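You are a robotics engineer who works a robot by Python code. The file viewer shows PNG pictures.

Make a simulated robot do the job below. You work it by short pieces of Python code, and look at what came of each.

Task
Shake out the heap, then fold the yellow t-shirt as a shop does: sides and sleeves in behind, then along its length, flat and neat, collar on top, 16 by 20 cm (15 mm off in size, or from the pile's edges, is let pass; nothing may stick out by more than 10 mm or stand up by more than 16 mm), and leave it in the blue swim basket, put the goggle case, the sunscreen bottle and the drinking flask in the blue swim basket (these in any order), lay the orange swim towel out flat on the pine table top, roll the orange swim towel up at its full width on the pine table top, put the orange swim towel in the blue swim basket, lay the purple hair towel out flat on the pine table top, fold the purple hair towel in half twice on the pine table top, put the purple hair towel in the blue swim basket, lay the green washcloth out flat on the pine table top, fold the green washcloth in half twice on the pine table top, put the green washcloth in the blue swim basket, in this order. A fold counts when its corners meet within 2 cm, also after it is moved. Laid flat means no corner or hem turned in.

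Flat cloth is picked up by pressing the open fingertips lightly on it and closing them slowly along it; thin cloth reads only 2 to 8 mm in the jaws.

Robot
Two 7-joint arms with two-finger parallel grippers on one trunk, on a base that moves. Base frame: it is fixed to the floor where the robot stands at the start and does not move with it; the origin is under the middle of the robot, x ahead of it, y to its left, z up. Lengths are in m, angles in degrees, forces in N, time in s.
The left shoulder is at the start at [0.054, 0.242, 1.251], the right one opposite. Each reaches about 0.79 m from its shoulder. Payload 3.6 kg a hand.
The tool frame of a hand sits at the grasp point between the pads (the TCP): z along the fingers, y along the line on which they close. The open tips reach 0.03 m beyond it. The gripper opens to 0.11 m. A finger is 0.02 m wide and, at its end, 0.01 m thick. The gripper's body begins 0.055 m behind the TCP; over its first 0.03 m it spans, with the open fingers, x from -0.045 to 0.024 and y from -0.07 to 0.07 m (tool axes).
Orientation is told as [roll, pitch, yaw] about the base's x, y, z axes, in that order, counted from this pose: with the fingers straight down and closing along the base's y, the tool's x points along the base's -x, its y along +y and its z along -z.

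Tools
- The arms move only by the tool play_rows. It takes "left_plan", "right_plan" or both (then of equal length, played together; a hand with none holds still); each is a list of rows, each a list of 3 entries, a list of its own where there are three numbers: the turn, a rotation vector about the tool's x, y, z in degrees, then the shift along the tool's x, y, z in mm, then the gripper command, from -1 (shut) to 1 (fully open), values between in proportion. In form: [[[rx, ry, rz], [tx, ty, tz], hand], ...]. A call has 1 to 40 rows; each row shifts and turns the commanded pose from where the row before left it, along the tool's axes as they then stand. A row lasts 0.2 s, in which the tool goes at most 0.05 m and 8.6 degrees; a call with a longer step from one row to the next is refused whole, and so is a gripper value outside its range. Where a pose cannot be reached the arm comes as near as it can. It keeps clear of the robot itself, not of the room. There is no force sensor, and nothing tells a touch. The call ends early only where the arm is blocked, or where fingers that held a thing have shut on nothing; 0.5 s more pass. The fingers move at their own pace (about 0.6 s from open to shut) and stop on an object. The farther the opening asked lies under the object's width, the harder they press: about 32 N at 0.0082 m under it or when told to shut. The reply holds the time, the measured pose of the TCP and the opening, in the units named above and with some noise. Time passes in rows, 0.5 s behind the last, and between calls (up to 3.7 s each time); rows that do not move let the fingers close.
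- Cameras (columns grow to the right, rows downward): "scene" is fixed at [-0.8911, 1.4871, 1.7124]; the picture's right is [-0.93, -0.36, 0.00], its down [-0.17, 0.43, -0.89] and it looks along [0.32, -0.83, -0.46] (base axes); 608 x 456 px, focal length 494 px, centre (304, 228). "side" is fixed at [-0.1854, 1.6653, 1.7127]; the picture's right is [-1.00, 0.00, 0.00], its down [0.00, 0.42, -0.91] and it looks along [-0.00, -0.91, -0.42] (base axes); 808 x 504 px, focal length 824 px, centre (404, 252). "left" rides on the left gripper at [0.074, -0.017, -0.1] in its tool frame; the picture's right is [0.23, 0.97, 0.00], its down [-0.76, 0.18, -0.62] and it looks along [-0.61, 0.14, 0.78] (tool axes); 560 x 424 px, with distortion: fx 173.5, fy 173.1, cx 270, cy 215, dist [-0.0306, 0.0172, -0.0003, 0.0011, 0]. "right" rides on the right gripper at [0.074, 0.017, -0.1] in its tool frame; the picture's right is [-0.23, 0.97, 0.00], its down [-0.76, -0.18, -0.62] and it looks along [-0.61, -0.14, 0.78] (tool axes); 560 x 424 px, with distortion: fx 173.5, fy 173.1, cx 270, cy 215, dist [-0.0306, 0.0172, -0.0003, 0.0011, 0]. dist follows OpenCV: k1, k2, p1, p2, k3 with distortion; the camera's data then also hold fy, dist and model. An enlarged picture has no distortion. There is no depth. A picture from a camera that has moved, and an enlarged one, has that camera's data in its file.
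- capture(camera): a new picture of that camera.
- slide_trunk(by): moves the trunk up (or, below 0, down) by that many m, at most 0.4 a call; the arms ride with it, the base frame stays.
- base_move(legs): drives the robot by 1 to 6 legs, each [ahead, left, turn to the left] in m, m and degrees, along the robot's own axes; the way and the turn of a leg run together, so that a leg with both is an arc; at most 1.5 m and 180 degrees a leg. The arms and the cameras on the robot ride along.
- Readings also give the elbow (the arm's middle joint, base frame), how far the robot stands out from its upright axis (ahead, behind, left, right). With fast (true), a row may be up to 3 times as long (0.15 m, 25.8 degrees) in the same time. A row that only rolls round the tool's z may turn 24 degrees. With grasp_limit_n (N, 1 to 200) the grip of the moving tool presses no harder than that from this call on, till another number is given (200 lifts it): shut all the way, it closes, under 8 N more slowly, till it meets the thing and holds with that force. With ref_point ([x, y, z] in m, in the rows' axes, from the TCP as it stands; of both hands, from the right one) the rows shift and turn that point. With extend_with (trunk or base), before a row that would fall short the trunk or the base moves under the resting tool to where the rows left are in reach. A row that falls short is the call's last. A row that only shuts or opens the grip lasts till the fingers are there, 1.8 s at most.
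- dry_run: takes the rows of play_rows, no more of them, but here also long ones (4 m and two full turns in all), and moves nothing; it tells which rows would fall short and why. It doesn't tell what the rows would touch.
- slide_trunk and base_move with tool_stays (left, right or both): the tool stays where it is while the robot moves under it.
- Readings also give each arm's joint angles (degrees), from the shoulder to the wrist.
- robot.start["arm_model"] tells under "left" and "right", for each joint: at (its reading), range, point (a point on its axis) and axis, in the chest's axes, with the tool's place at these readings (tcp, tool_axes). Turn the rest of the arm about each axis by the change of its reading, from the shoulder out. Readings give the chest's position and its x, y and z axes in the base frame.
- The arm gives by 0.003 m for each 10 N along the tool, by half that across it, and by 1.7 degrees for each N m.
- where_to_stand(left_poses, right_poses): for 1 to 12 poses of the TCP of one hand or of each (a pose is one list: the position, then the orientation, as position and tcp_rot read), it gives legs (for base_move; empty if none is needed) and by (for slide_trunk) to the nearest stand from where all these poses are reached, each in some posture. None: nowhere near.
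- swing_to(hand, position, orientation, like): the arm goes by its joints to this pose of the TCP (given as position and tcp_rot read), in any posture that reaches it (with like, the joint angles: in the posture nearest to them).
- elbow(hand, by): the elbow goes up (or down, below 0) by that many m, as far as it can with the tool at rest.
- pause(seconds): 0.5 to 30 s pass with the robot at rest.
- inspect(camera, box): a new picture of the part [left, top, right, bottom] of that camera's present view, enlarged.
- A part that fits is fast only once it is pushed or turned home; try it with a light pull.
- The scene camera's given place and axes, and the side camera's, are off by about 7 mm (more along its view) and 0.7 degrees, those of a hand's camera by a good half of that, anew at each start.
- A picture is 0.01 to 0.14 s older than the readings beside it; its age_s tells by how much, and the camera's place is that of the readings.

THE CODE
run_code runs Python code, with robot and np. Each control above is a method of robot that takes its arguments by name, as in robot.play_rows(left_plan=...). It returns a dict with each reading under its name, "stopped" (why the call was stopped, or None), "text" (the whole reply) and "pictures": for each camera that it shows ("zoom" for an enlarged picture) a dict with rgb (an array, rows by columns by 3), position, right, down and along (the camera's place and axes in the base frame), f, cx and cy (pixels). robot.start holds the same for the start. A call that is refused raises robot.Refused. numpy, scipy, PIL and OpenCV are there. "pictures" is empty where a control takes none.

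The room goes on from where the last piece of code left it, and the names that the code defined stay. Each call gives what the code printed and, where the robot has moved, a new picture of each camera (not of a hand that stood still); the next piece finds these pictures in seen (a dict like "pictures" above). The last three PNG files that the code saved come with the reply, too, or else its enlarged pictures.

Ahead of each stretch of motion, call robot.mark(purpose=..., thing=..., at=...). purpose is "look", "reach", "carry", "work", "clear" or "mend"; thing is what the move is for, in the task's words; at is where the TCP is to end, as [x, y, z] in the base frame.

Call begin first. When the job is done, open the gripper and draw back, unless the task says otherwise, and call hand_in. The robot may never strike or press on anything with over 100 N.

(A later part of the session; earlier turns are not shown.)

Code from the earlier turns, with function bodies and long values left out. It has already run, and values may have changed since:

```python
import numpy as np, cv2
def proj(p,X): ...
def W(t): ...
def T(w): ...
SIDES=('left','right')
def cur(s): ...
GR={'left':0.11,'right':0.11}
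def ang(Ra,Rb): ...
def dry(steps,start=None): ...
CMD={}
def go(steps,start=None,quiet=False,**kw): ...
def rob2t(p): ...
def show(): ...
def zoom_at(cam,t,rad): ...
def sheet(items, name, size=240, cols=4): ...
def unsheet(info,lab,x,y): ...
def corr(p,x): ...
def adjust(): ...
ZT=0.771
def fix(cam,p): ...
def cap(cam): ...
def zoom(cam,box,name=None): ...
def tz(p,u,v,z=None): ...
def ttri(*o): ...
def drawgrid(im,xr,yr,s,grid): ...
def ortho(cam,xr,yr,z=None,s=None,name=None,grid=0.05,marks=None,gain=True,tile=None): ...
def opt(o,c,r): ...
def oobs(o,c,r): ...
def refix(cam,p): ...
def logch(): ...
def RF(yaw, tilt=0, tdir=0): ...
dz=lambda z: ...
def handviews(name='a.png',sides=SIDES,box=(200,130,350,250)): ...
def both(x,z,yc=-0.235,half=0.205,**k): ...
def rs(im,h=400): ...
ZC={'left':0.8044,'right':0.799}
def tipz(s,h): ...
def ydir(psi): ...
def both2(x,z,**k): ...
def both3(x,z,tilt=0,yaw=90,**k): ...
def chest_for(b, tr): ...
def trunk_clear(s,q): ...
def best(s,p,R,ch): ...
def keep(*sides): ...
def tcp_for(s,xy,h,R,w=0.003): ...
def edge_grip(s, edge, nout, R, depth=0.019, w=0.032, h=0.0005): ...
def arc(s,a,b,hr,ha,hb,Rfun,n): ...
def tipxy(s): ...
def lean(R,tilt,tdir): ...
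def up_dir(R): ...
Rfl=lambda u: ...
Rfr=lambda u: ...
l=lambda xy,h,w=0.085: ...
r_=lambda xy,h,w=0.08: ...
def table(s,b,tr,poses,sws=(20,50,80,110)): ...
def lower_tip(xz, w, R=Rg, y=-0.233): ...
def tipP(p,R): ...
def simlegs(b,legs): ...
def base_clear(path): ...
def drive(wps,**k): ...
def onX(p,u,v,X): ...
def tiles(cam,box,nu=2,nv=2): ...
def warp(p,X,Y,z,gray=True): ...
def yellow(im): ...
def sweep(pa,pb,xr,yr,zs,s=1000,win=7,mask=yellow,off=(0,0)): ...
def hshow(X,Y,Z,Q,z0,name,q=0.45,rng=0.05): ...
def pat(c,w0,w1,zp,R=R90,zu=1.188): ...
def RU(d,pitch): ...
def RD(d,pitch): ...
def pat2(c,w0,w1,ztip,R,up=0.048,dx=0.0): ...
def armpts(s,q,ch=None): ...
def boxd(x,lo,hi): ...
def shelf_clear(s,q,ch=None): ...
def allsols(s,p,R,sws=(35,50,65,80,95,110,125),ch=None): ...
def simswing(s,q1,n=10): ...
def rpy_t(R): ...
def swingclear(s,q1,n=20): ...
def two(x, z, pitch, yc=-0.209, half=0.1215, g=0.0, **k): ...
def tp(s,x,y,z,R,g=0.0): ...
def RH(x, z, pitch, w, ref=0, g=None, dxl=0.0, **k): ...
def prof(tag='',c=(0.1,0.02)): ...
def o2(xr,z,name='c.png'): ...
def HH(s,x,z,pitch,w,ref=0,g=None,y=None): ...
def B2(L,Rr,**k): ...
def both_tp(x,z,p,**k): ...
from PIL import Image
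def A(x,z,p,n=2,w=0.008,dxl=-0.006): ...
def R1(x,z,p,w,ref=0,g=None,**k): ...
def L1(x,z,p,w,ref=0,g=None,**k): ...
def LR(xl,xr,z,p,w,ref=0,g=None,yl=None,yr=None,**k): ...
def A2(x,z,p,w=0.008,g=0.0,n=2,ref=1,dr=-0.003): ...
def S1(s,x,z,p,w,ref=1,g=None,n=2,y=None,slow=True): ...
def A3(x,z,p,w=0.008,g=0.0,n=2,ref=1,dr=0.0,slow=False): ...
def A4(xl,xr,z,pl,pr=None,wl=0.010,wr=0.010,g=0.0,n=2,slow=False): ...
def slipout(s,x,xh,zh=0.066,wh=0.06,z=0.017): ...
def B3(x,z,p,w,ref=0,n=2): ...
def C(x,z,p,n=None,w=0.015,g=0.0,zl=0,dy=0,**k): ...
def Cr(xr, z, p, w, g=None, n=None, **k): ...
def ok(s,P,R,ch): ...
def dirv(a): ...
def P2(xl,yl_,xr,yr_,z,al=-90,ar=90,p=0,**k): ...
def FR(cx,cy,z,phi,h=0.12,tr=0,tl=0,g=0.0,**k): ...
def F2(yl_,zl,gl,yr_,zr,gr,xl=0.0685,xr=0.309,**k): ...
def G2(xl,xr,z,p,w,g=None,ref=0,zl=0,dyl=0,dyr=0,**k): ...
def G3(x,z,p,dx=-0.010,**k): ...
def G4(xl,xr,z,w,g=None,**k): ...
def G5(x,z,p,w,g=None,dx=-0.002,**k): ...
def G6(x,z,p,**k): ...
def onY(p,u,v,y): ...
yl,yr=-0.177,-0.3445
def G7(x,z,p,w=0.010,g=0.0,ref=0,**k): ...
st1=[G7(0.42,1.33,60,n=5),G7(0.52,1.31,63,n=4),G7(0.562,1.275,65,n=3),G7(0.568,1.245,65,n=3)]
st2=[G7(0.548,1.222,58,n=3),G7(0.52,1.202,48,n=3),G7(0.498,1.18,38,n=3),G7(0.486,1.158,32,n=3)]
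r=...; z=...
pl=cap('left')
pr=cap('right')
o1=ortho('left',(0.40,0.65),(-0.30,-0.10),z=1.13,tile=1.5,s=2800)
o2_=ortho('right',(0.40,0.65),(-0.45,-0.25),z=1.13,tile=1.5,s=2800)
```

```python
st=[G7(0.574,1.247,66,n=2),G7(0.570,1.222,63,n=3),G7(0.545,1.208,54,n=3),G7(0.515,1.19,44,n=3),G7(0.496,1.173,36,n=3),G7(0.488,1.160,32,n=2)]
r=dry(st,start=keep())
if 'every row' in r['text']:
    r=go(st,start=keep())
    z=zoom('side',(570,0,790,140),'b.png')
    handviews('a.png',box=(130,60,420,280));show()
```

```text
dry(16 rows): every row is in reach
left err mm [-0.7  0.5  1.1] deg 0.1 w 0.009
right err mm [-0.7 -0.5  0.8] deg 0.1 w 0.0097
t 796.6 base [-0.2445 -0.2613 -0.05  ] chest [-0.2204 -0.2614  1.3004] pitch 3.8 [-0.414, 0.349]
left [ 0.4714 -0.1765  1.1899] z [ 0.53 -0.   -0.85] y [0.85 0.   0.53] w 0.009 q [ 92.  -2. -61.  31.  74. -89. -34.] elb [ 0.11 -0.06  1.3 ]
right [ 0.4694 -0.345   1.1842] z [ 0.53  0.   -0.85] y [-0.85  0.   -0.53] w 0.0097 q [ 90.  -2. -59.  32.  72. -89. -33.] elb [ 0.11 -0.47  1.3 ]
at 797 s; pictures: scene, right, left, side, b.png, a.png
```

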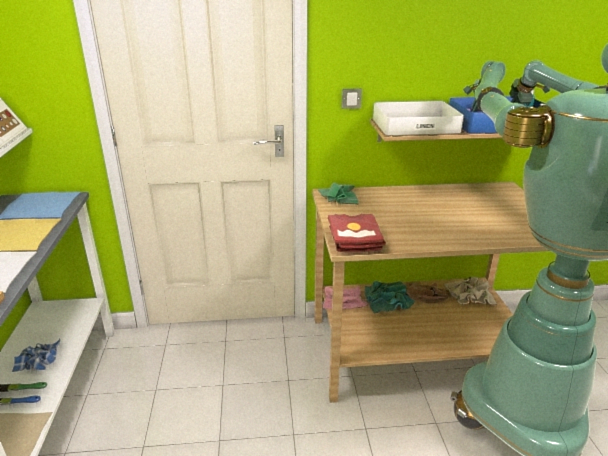

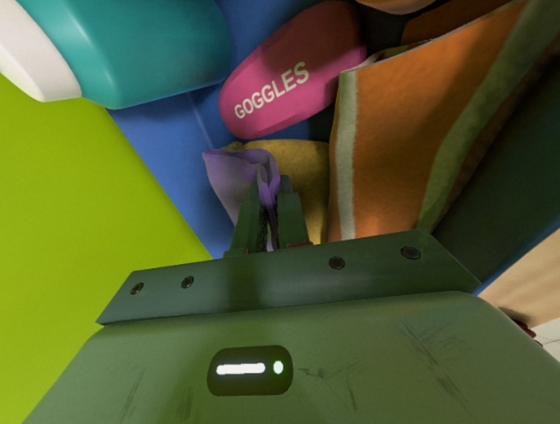

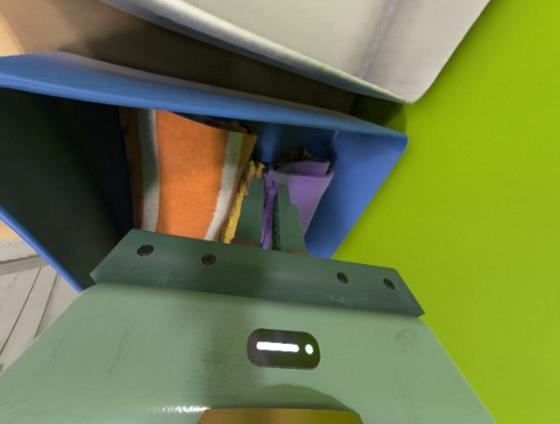

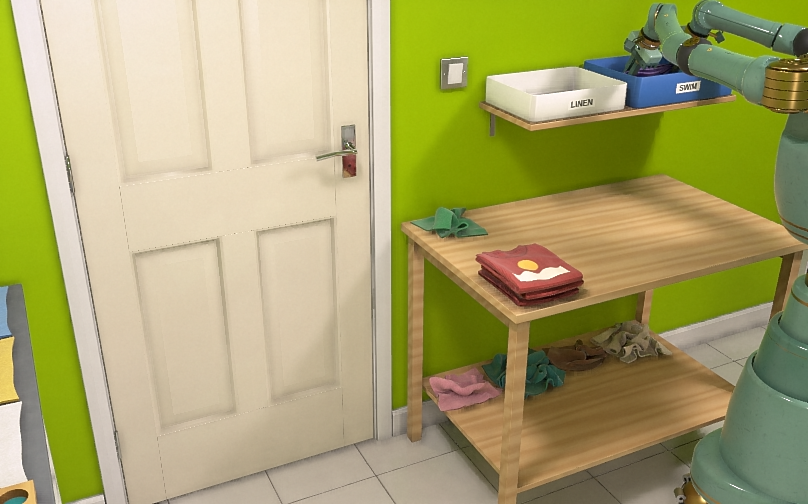

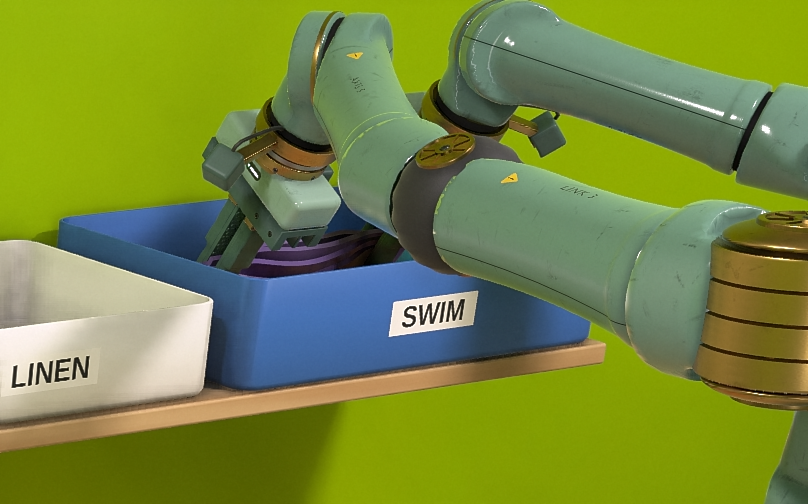

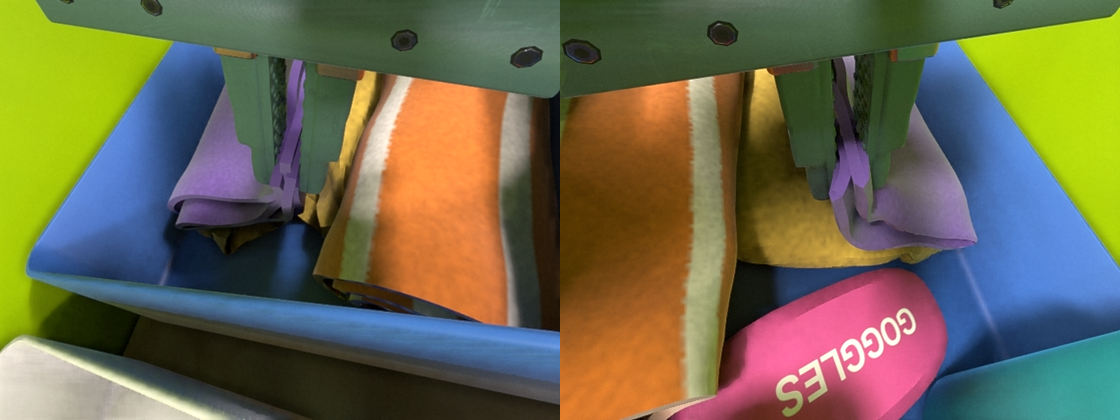

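```python
o1=ortho('left',(0.42,0.65),(-0.26,-0.12),z=1.15,tile=2.5,s=3500)
o2_=ortho('right',(0.42,0.65),(-0.42,-0.28),z=1.145,tile=2.5,s=3500)
Image.fromarray(np.concatenate([drawgrid(o['im'].copy(),o['xr'],o['yr'],o['s'],0.05) for o in (o1,o2_)],1)).save('c.png')
handviews('a.png',box=(225,135,345,225))
```

```text
None left scale 3500 cam at [ 0.404 -0.1    1.261]
None right scale 3500 cam at [ 0.407 -0.415  1.259]
at 797 s; pictures: c.png, a.png
```

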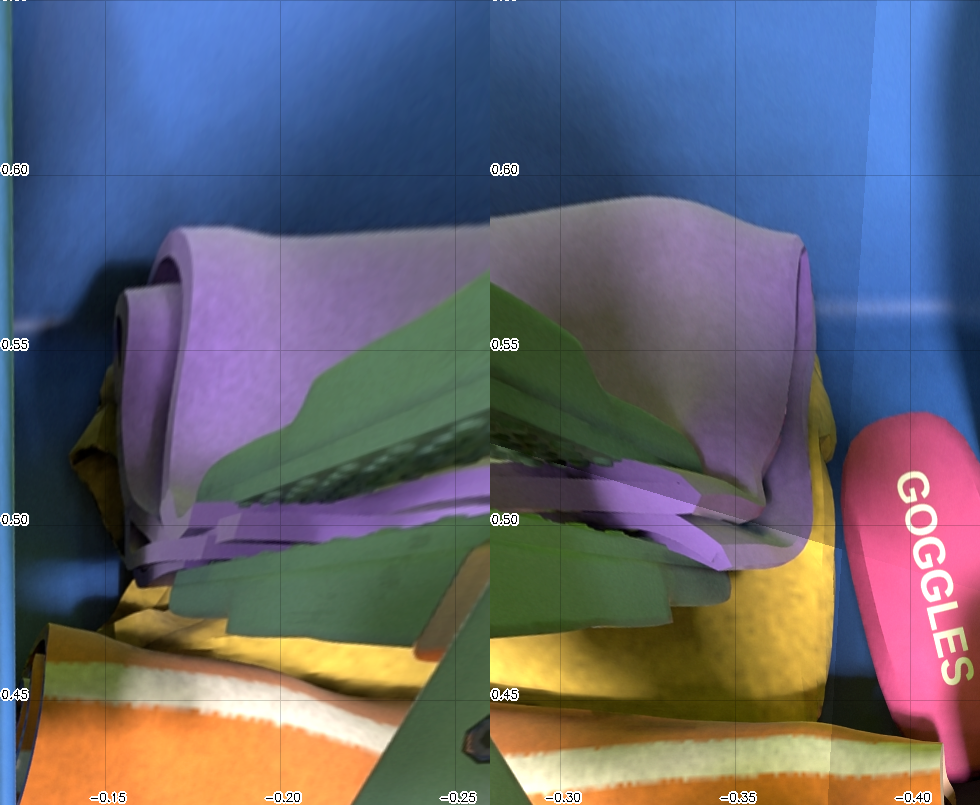

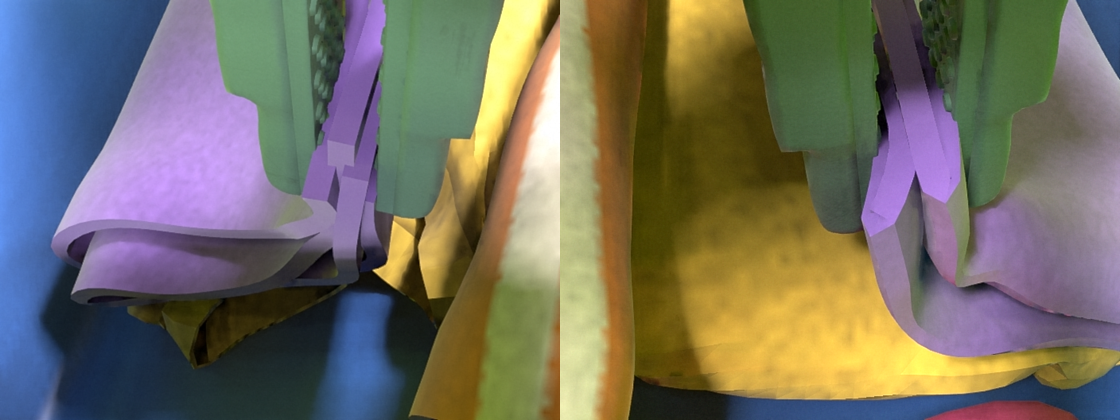

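```python
robot.mark(purpose='clear',thing='purple hair towel',at=list(W([0.42,yl,1.25])))
GR['left']=0.009;GR['right']=0.0097
st=[G7(0.490,1.157,32,w=0.01,g=0.0,n=1),]
st=[G7(0.488,1.166,32,w=0.036,g=0.036,n=5,slow=True),G7(0.470,1.176,32,w=0.04,g=0.04,n=3,slow=True),G7(0.45,1.196,32,w=0.04,g=0.04,n=2),G7(0.44,1.225,32,w=0.04,g=0.04,n=2)]
r=go(st,start=keep())
o1=ortho('left',(0.40,0.65),(-0.26,-0.12),z=1.155,tile=2.5,s=3200)
o2_=ortho('right',(0.40,0.65),(-0.42,-0.28),z=1.15,tile=2.5,s=3200)
Image.fromarray(np.concatenate([drawgrid(o['im'].copy(),o['xr'],o['yr'],o['s'],0.05) for o in (o1,o2_)],1)).save('c.png')
handviews('a.png',box=(200,110,380,245))
```

```text
left err mm [-2.1  0.8  0.8] deg 0.1 w 0.0389
right err mm [-0.9 -0.8  0.1] deg 0.2 w 0.0389
None left scale 3200 cam at [ 0.355 -0.1    1.326]
None right scale 3200 cam at [ 0.359 -0.416  1.324]
at 800 s; pictures: scene, right, left, side, c.png, a.png
```

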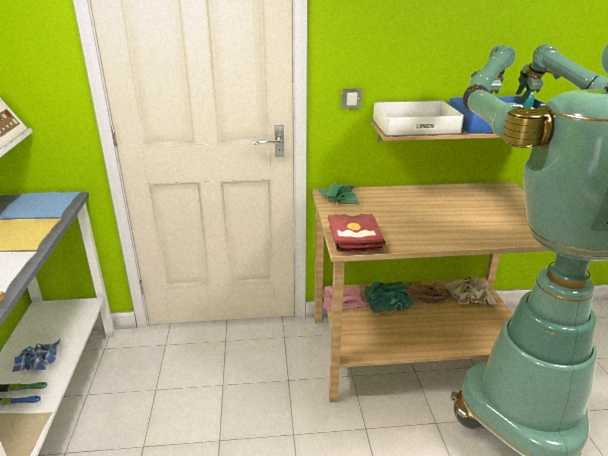

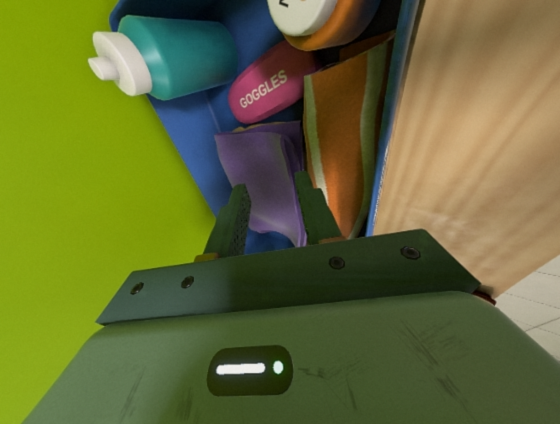

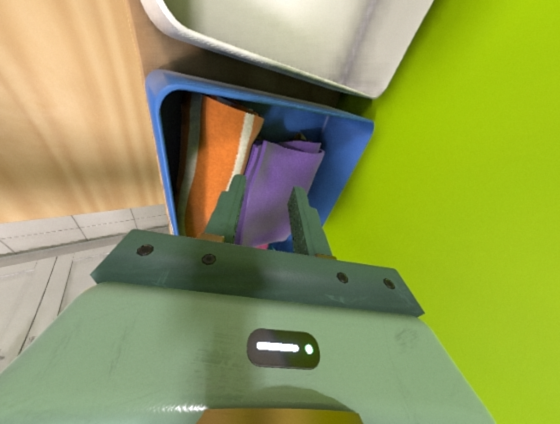

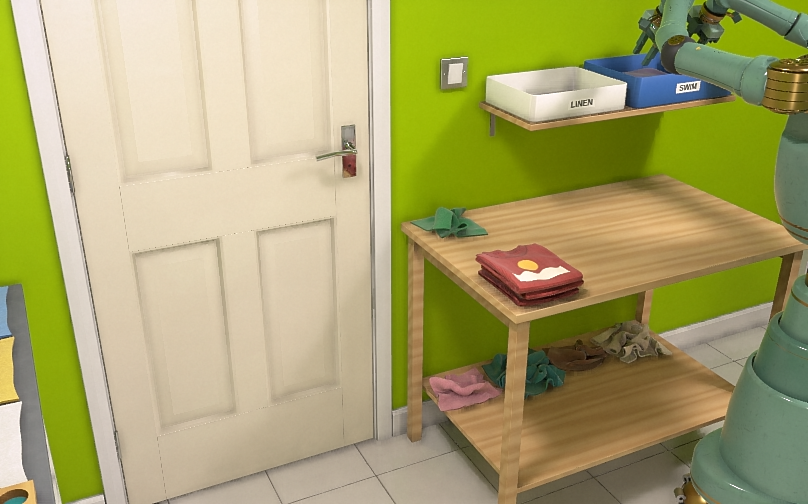

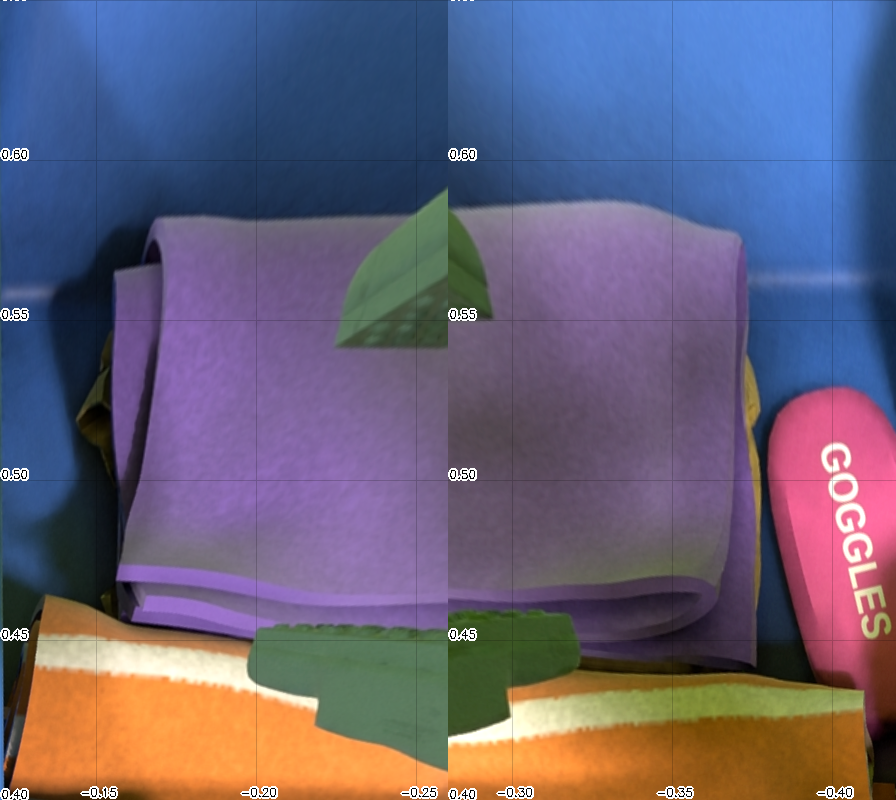

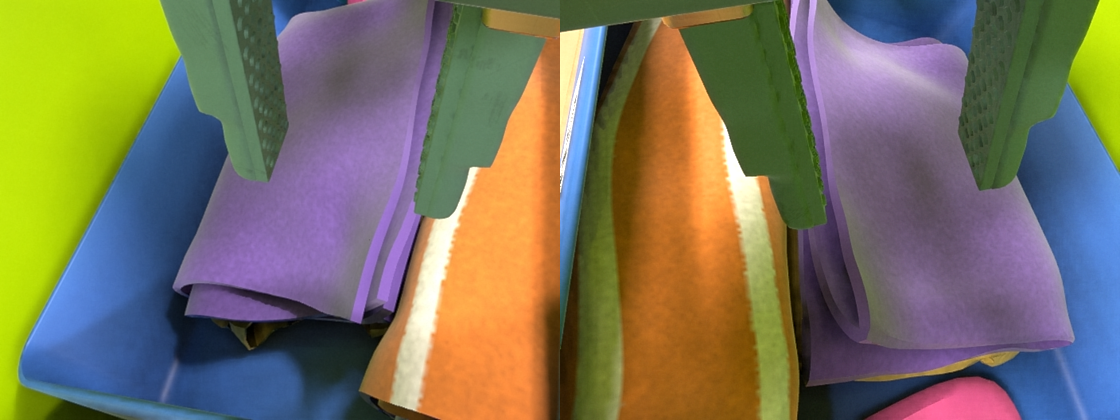

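```python
c=W(np.array([[0.465,-0.162,1.152]]))
pc=proj(cap('left'),c)[0];print(pc)
ZL=zoom('left',(pc[0]-20,pc[1]-15,pc[0]+20,pc[1]+15),'a.png')
pc=proj(cap('right'),c)[0];print(pc)
ZR=zoom('right',(pc[0]-20,pc[1]-15,pc[0]+20,pc[1]+15),'b.png')
pc=proj(cap('side'),W(np.array([[0.51,0.38,ZT]])))[0];print(pc)
ZS=zoom('side',(pc[0]-50,pc[1]-32,pc[0]+50,pc[1]+32),'c.png')
```

```text
[258.8808 144.3143]
[302.9375 251.6862]
[454.2833 228.3567]
at 800 s; pictures: a.png, b.png, c.png
```

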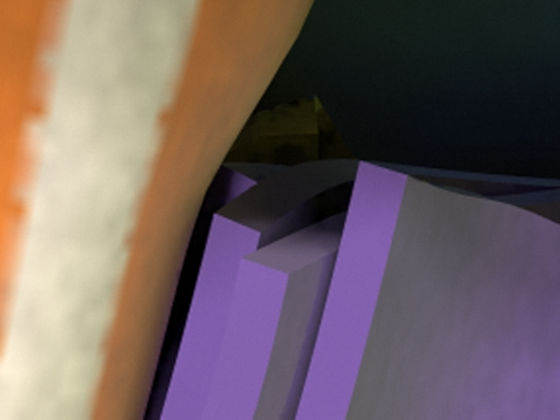

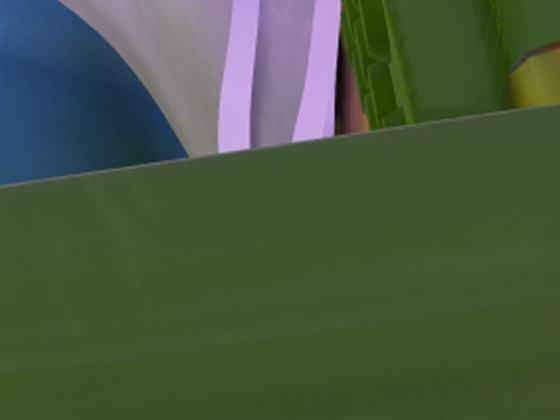

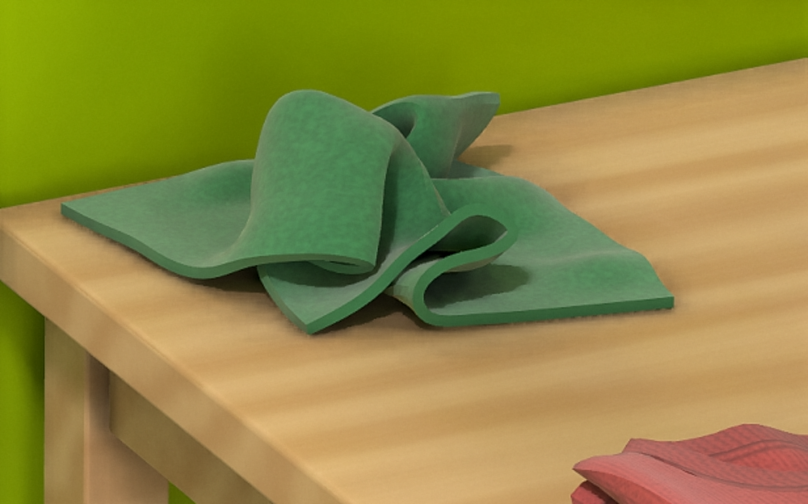

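```python
for n,uv in (('A',(674,303)),('B',(312,328)),('C',(62,210))): print(n,tz(ZS,*uv,ZT+0.002).round(3))
pc=proj(cap('scene'),W(np.array([[0.51,0.38,ZT]])))[0]
ZC_=zoom('scene',(pc[0]-28,pc[1]-21,pc[0]+28,pc[1]+21),'a.png')
d=ortho('side',(0.36,0.66),(0.20,0.53),z=ZT+0.004,name='b.png')
for b in ((-0.25,0.39,0),(-0.24,0.39,0),(-0.22,0.45,-10),(-0.2,0.55,-20),(-0.15,0.65,-30),(-0.1,0.70,-40)):
    print(b,round(base_clear([b]),3))
```

```text
A [0.426 0.316 0.773]
B [0.462 0.445 0.773]
C [0.598 0.478 0.773]
b.png side scale 2600 cam at [-1.401  1.478  1.715]
(-0.25, 0.39, 0) 0.025
(-0.24, 0.39, 0) 0.015
(-0.22, 0.45, -10) -0.005
(-0.2, 0.55, -20) -0.019
(-0.15, 0.65, -30) -0.013
(-0.1, 0.7, -40) -0.001
at 800 s; pictures: a.png, b.png
```

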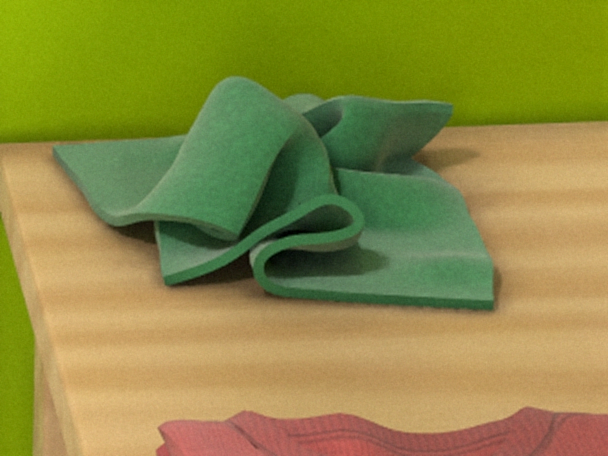

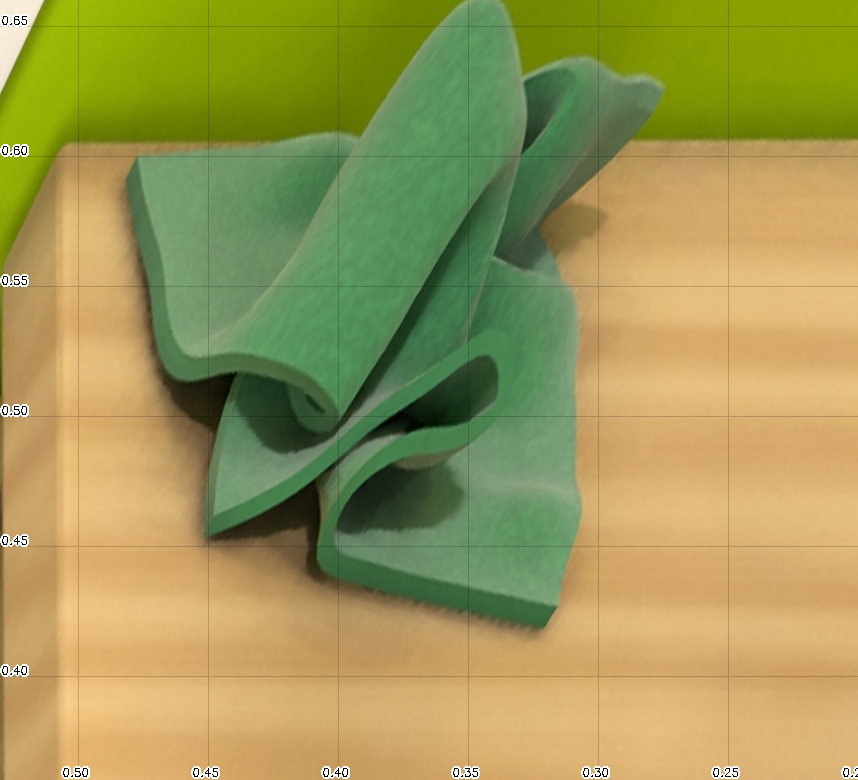

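```python
pp={'A':((493,303),(674,303)),'B':((168,279),(312,328)),'C':((55,150),(62,210)),'D':((452,107),(499,97)),'nose':((240,234),(374,264)),'Slow':((256,266),(416,297)),'Sup':((359,216),(513,233)),'top':((235,77),(305,90)),'foldL':((122,219),(200,271))}
for k,(a,b) in pp.items():
    X,e=ttri((ZC_,*a),(ZS,*b));print(k,(X-[0,0,ZT]).round(3),e)
for b,cz in (((-0.247,0.39,0),1.10),((-0.247,0.39,0),1.07),((-0.257,0.42,-8),1.10)):
    ch=chest_for(b,cz)
    for s,x,y in (('right',0.44,0.335),('left',0.47,0.435)):
        for yaw in ((0,90,180) if s=='right' else (0,-90,180)):
            o=[]
            for p in (5,10,15,20,25,30):
                P,R,_=tp(s,x,y,ZT,RF(yaw,p,0));q=ok(s,P,R,ch);o.append(None if q is None else round(q[1]))
            print(b,cz,s,yaw,o)
```

```text
A [0.428 0.315 0.001] [0.0006, 0.0006]
B [0.463 0.445 0.002] [0.0001, 0.0001]
C [0.603 0.475 0.   ] [0.0005, 0.0005]
D [0.571 0.307 0.028] [0.0003, 0.0003]
nose [0.475 0.413 0.016] [0.0002, 0.0002]
Slow [0.449 0.411 0.013] [0.0, 0.0]
Sup [0.456 0.367 0.029] [0.0016, 0.0016]
top [0.541 0.407 0.059] [0.0, 0.0]
foldL [ 0.529  0.455 -0.   ] [0.0, 0.0]
(-0.247, 0.39, 0) 1.1 right 0 [None, 22, 27, 31, 33, 35]
(-0.247, 0.39, 0) 1.1 right 90 [None, 22, 27, 31, 33, 35]
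(-0.247, 0.39, 0) 1.1 right 180 [None, 22, 27, 31, 33, 35]
(-0.247, 0.39, 0) 1.1 left 0 [None, None, 14, 22, 26, 29]
(-0.247, 0.39, 0) 1.1 left -90 [None, None, 14, 22, 26, 29]
(-0.247, 0.39, 0) 1.1 left 180 [None, None, 14, 22, 26, 29]
(-0.247, 0.39, 0) 1.07 right 0 [22, 27, 31, 34, 36, 38]
(-0.247, 0.39, 0) 1.07 right 90 [22, 27, 31, 34, 36, 38]
(-0.247, 0.39, 0) 1.07 right 180 [22, 27, 31, 34, 36, 38]
(-0.247, 0.39, 0) 1.07 left 0 [None, 12, 22, 27, 30, 32]
(-0.247, 0.39, 0) 1.07 left -90 [None, 12, 22, 27, 30, 32]
(-0.247, 0.39, 0) 1.07 left 180 [None, 12, 22, 27, 30, 32]
(-0.257, 0.42, -8) 1.1 right 0 [None, None, None, 15, 20, 23]
(-0.257, 0.42, -8) 1.1 right 90 [None, None, None, 15, 20, 23]
(-0.257, 0.42, -8) 1.1 right 180 [None, None, None, 15, 20, 23]
(-0.257, 0.42, -8) 1.1 left 0 [None, 18, 29, 33, 36, 38]
(-0.257, 0.42, -8) 1.1 left -90 [None, 18, 29, 33, 36, 38]
(-0.257, 0.42, -8) 1.1 left 180 [None, 18, 29, 33, 36, 38]
at 800 s; pictures: none, as the robot has not moved
```

```python
robot.mark(purpose='clear',thing='purple hair towel',at=list(W([0.33,-0.15,1.29])))
st=[dict(left=HH('left',0.345,1.265-ZT,28,0.05,y=-0.15),right=HH('right',0.345,1.265-ZT,28,0.05,y=-0.37),n=3)]
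r=go(st,start=keep())
c=W(np.array([[0.465,-0.162,1.152]]))
pc=proj(cap('left'),c)[0];print(pc)
ZL2=zoom('left',(pc[0]-20,pc[1]-15,pc[0]+20,pc[1]+15),'a.png')
pc=proj(cap('right'),c)[0];print(pc)
ZR2=zoom('right',(pc[0]-20,pc[1]-15,pc[0]+20,pc[1]+15),'b.png')
```

```text
left err mm [-2.  -0.2  0.9] deg 0.4 w 0.05
right err mm [-2.1 -0.4  0.5] deg 0.2 w 0.05
[299.23   155.0959]
[268.9184 235.2337]
at 801 s; pictures: scene, right, left, side, a.png, b.png
```

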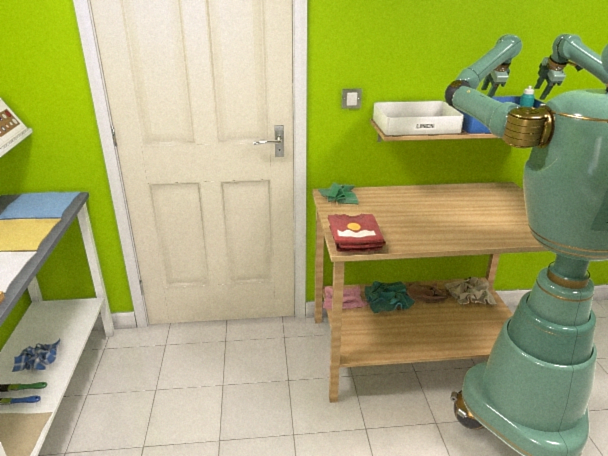

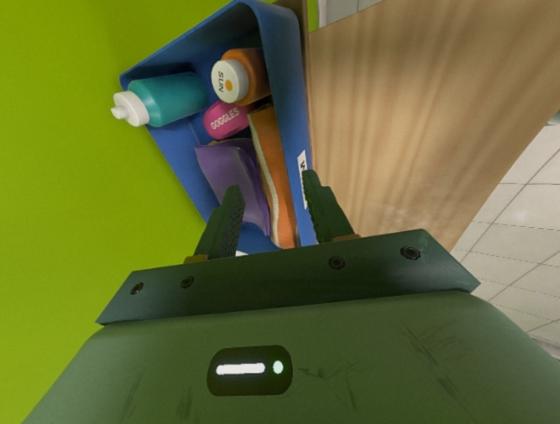

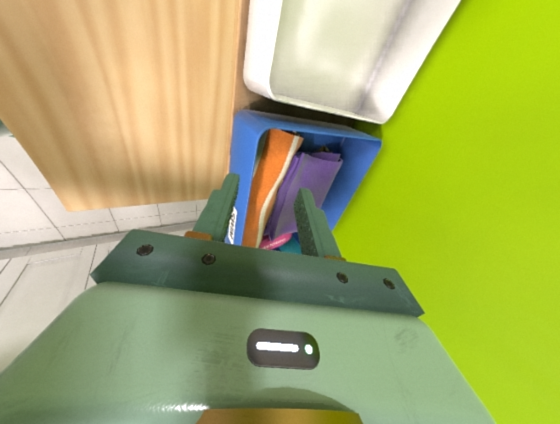

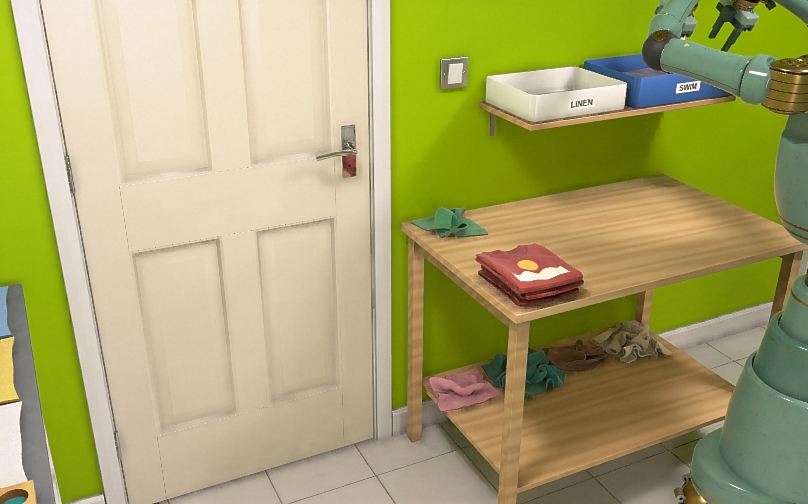

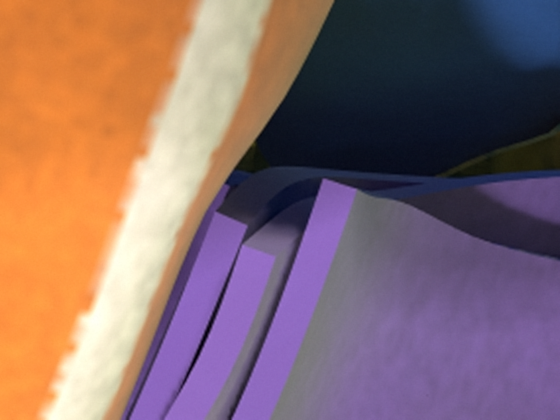

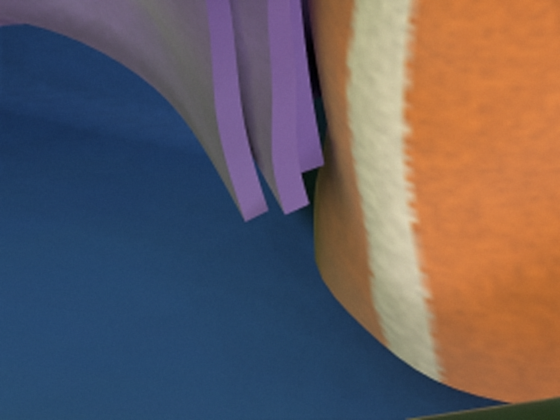

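```python
obs={'4':[(ZL,383,168),(ZL2,340,184),(ZR2,256,215)],'3':[(ZL,265,266),(ZL2,260,249),(ZR2,296,209)],'2':[(ZL,238,224),(ZL2,232,218),(ZR2,313,168)],'1':[(ZL,256,181),(ZL2,232,186)]}
Q={}
for k,o in obs.items():
    X,e=ttri(*o);Q[k]=X;print(k,X.round(4),e,' left only',ttri(*o[:2])[0].round(4))
for a in Q:
    for b in Q:
        if a<b: print(a,b,round(np.linalg.norm(Q[a]-Q[b]),4),round(np.linalg.norm((Q[a]-Q[b])[:2]),4))
```

```text
4 [ 0.4734 -0.1584  1.1513] [0.0003, 0.0004, 0.0002]  left only [ 0.4741 -0.1587  1.1503]
3 [ 0.4621 -0.1657  1.1539] [0.0002, 0.0003, 0.0003]  left only [ 0.4628 -0.1662  1.1527]
2 [ 0.4641 -0.1656  1.1448] [0.0003, 0.0003, 0.0001]  left only [ 0.4653 -0.1663  1.1431]
1 [ 0.4727 -0.1662  1.1328] [0.0003, 0.0003]  left only [ 0.4727 -0.1662  1.1328]
3 4 0.0138 0.0135
2 4 0.0135 0.0119
2 3 0.0093 0.002
1 4 0.0201 0.0079
1 3 0.0236 0.0106
1 2 0.0148 0.0086
at 801 s; pictures: none, as the robot has not moved
```

```python
robot.mark(purpose='work',thing='purple hair towel',at=list(W([0.472,-0.172,1.185])))
def L1(x,z,p,w=0.04,y=-0.172,**k): return dict(left=HH('left',x,z-ZT,p,w,ref=-1,y=y),**k)
st=[L1(0.43,1.235,35,y=-0.165,n=3),L1(0.480,1.185,38,n=3),L1(0.485,1.166,37,n=2)]
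st2=[L1(0.482,1.152,35,n=2),L1(0.471,1.147,33,n=3),L1(0.471,1.147,33,n=3)]
r=dry(st+st2)
if 'every row' in r['text']:
    r=go(st,start=keep('left'))
    pc=proj(cap('left'),c)[0];Z3=zoom('left',(pc[0]-36,pc[1]-24,pc[0]+36,pc[1]+30),'a.png')
```

```text
dry(16 rows): every row is in reach
left err mm [-1.1  0.4  0.3] deg 0.3 w 0.04
at 804 s; pictures: scene, left, side, a.png
```

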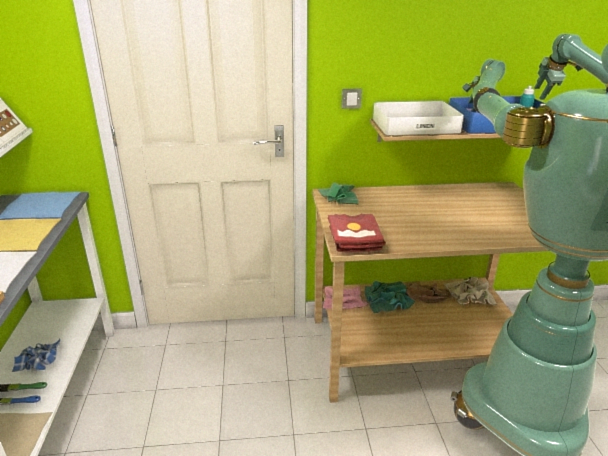

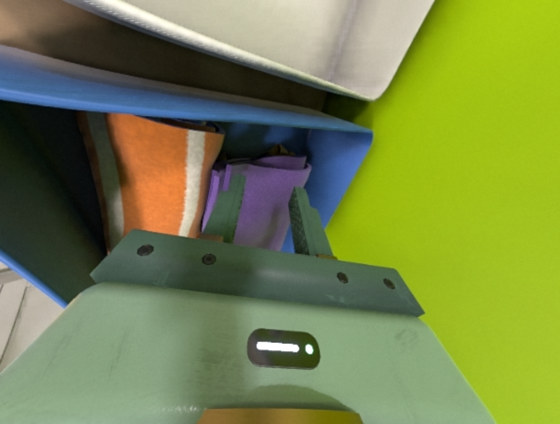

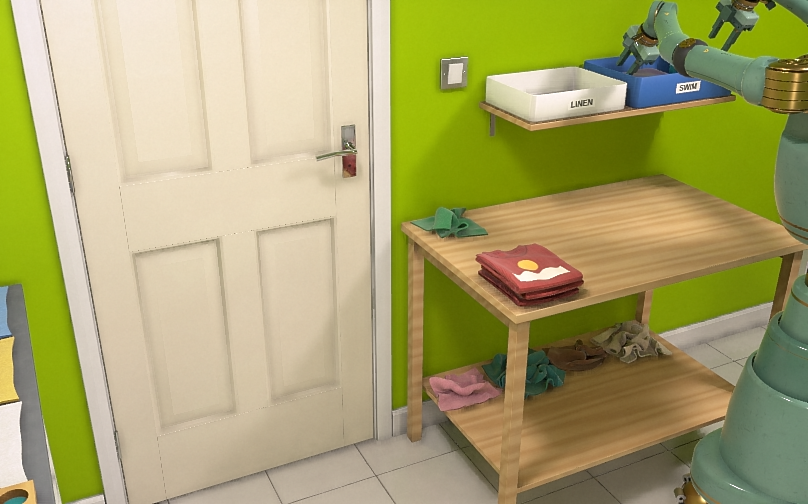

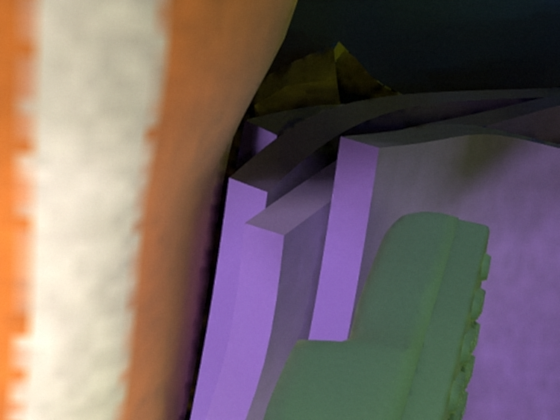

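```python
obs={'4':[(ZL,383,168),(ZL2,340,184),(Z3,359,141)],'3':[(ZL,265,266),(ZL2,260,249),(Z3,266,227)],'2':[(ZL,238,224),(ZL2,232,218),(Z3,249,185)],'1top':[(ZL,256,181),(ZL2,232,186),(Z3,277,135)],'2top':[(ZL,261,236),(ZL2,247,226),(Z3,268,192)],'2bot':[(ZL,215,213),(ZL2,217,210),(Z3,230,178)]}
for k,o in obs.items():
    X,e=ttri(*o);Q[k]=X;print(k,X.round(4),e)
p,R=cur('left');print('told rear pad tip',(p+R[:,2]*0.03-R[:,1]*0.02).round(4),ZC)
```

```text
4 [ 0.4749 -0.1589  1.1491] [0.0001, 0.0005, 0.0004]
3 [ 0.4635 -0.1665  1.1516] [0.0, 0.0004, 0.0003]
2 [ 0.4656 -0.1663  1.1426] [0.0001, 0.0004, 0.0003]
1top [ 0.4741 -0.1668  1.1307] [0.0002, 0.0005, 0.0004]
2top [ 0.4673 -0.1668  1.1437] [0.0001, 0.0004, 0.0004]
2bot [ 0.4639 -0.1659  1.1414] [0.0001, 0.0003, 0.0003]
told rear pad tip [ 0.484  -0.1715  1.1697] {'left': 0.8044, 'right': 0.799}
at 804 s; pictures: none, as the robot has not moved
```

```python
st2=[L1(0.485,1.148,35,y=-0.175,n=3),L1(0.478,1.143,34,y=-0.175,n=2),L1(0.471,1.140,32.5,y=-0.175,n=2),L1(0.471,1.140,32.5,y=-0.175,n=4)]
r=go(st2,start=keep('left'))
pc=proj(cap('left'),c-[0,0,0.012])[0];Z4=zoom('left',(pc[0]-36,pc[1]-27,pc[0]+36,pc[1]+27),'a.png')
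r=go([L1(0.470,1.156,33,y=-0.175,n=2),L1(0.463,1.18,33,y=-0.178,n=2)],start=keep('left'))
pc=proj(cap('left'),c-[0,0,0.012])[0];Z5=zoom('left',(pc[0]-32,pc[1]-24,pc[0]+32,pc[1]+24),'b.png')
```

```text
left err mm [-0.8  0.4  0.7] deg 0.1 w 0.04
left err mm [-1.2  0.1  1.2] deg 0.1 w 0.04
at 808 s; pictures: scene, left, side, a.png, b.png
```

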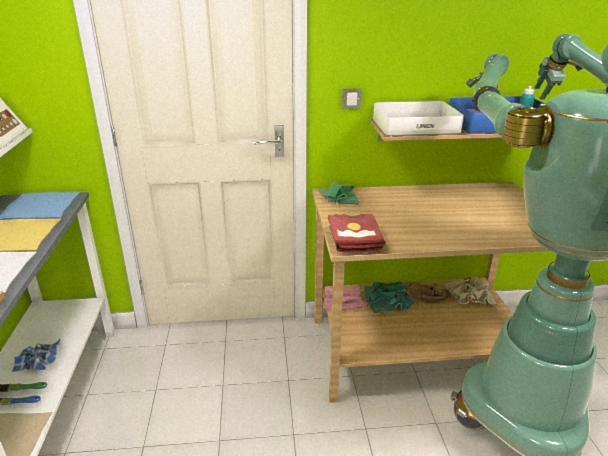

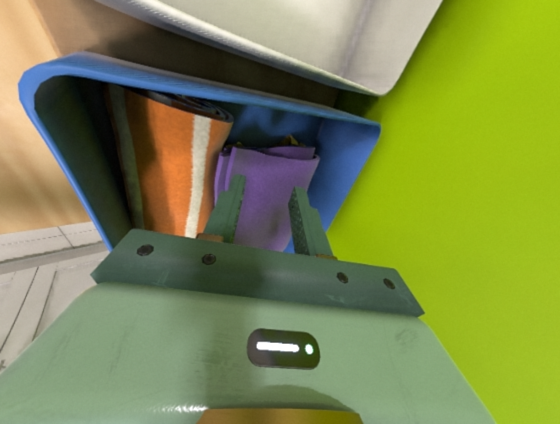

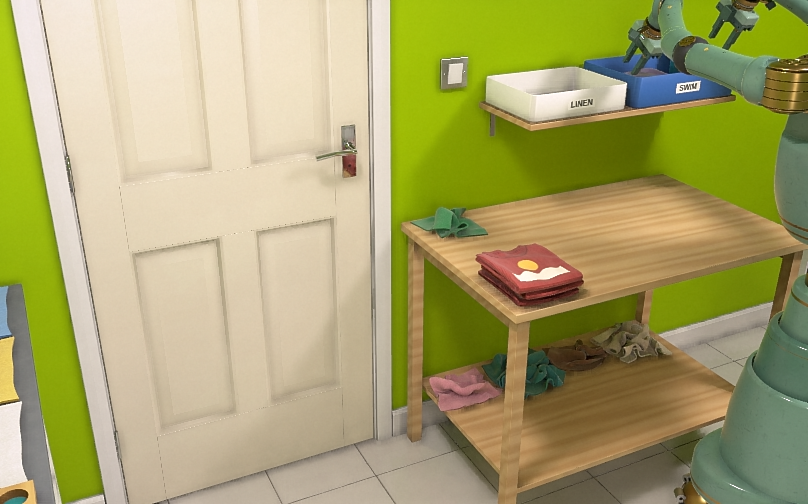

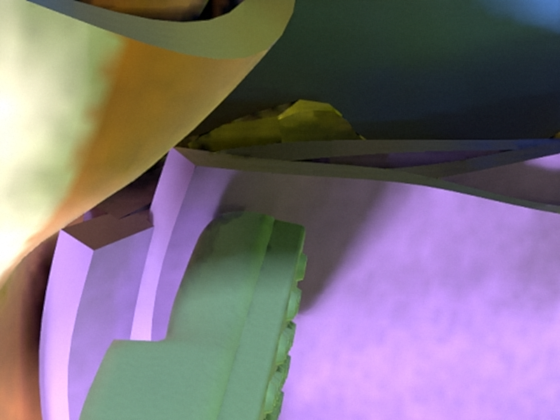

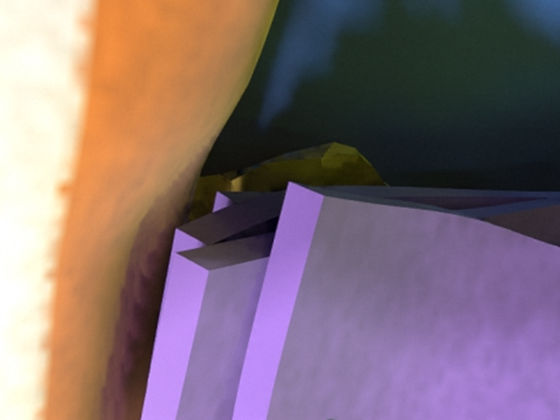

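```python
robot.mark(purpose='clear',thing='purple hair towel',at=list(W([0.33,-0.15,1.29])))
r=go([L1(0.415,1.225,32,w=0.05,y=-0.16,n=3)],start=keep('left'))
pc=proj(cap('left'),c-[0,0,0.012])[0];Z6=zoom('left',(pc[0]-20,pc[1]-15,pc[0]+20,pc[1]+15),'a.png')
pc=proj(cap('right'),c-[0,0,0.012])[0];ZR3=zoom('right',(pc[0]-16,pc[1]-12,pc[0]+16,pc[1]+12),'b.png')
```

```text
left err mm [-1.9  1.   0.7] deg 0.3 w 0.05
at 809 s; pictures: scene, left, side, a.png, b.png
```

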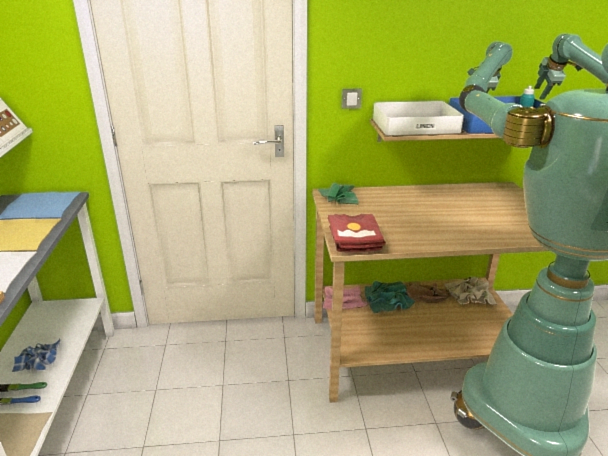

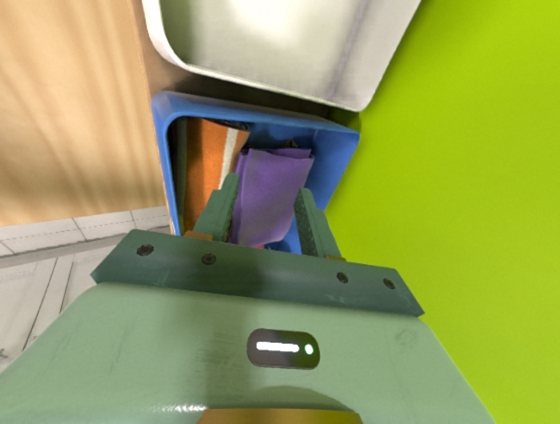

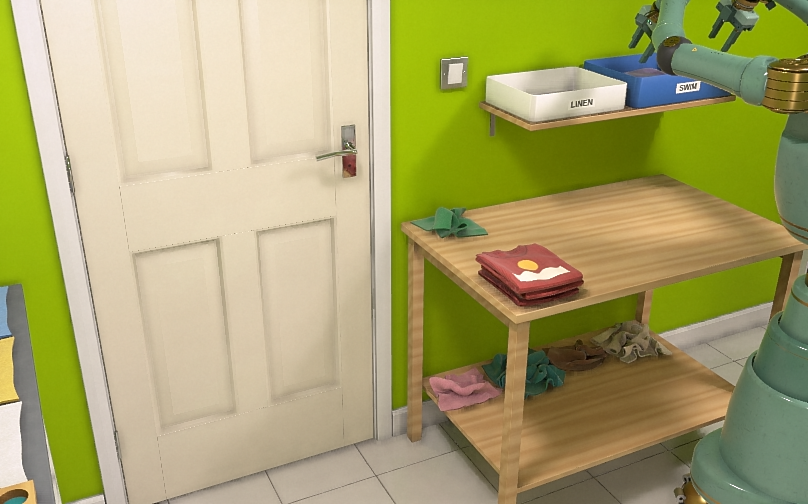

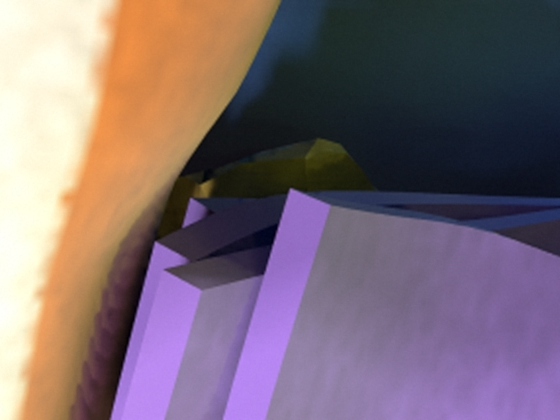

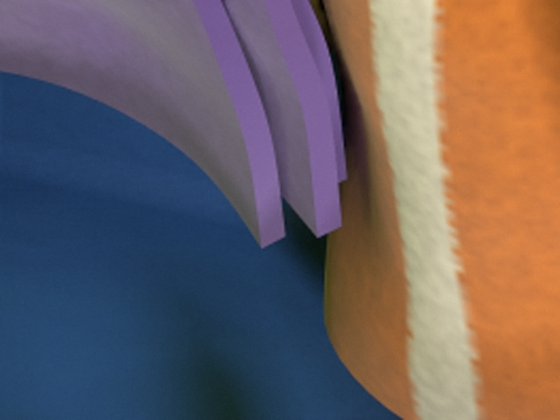

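```python
obs={'4':[(Z5,289,181),(Z6,291,187),(ZR3,286,236)],'3':[(Z5,177,252),(Z6,164,270),(ZR3,342,226)],'2':[(Z5,176,229),(Z6,155,240),(ZR3,347,179)],'1':[(Z5,217,191),(Z6,190,197)]}
Q={}
for k,o in obs.items():
    X,e=ttri(*o);Q[k]=ttri(*o[:2])[0];print(k,X.round(4),e,' left only',Q[k].round(4))
for a in Q:
    for b in Q:
        if a<b: print(a,b,round(np.linalg.norm(Q[a]-Q[b]),4),round(np.linalg.norm((Q[a]-Q[b])[:2]),4))
print(T(Z5['position']),T(Z6['position']))
```

```text
4 [ 0.4647 -0.1585  1.1411] [0.0004, 0.0004, 0.0]  left only [ 0.4648 -0.1586  1.141 ]
3 [ 0.452  -0.1657  1.1427] [0.0005, 0.0005, 0.0]  left only [ 0.453  -0.1666  1.1405]
2 [ 0.4553 -0.1667  1.134 ] [0.0004, 0.0004, 0.0001]  left only [ 0.456  -0.1674  1.1323]
1 [ 0.4659 -0.1681  1.1193] [0.0004, 0.0004]  left only [ 0.4659 -0.1681  1.1193]
3 4 0.0143 0.0143
2 4 0.0152 0.0124
2 3 0.0088 0.0031
1 4 0.0237 0.0096
1 3 0.0249 0.013
1 2 0.0163 0.0099
[ 0.3933 -0.1017  1.2914] [ 0.3504 -0.0831  1.339 ]
at 809 s; pictures: none, as the robot has not moved
```

```python
print('before',ttri((ZL,317,96),(Z3,337,42)));print('after',ttri((Z5,330,146),(Z6,320,140)))
o1=ortho('left',(0.42,0.64),(-0.30,-0.11),z=1.135,tile=4,s=3600,name='a.png')
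o2_=ortho('right',(0.40,0.64),(-0.42,-0.14),z=1.14,tile=4,s=3200,name='b.png')
```

```text
before (array([ 0.4941, -0.1661,  1.106 ]), [0.0003, 0.0003])
after (array([ 0.481 , -0.1628,  1.1174]), [0.0003, 0.0003])
a.png left scale 3600 cam at [ 0.35  -0.083  1.339]
b.png right scale 3200 cam at [ 0.271 -0.44   1.369]
at 809 s; pictures: a.png, b.png
```

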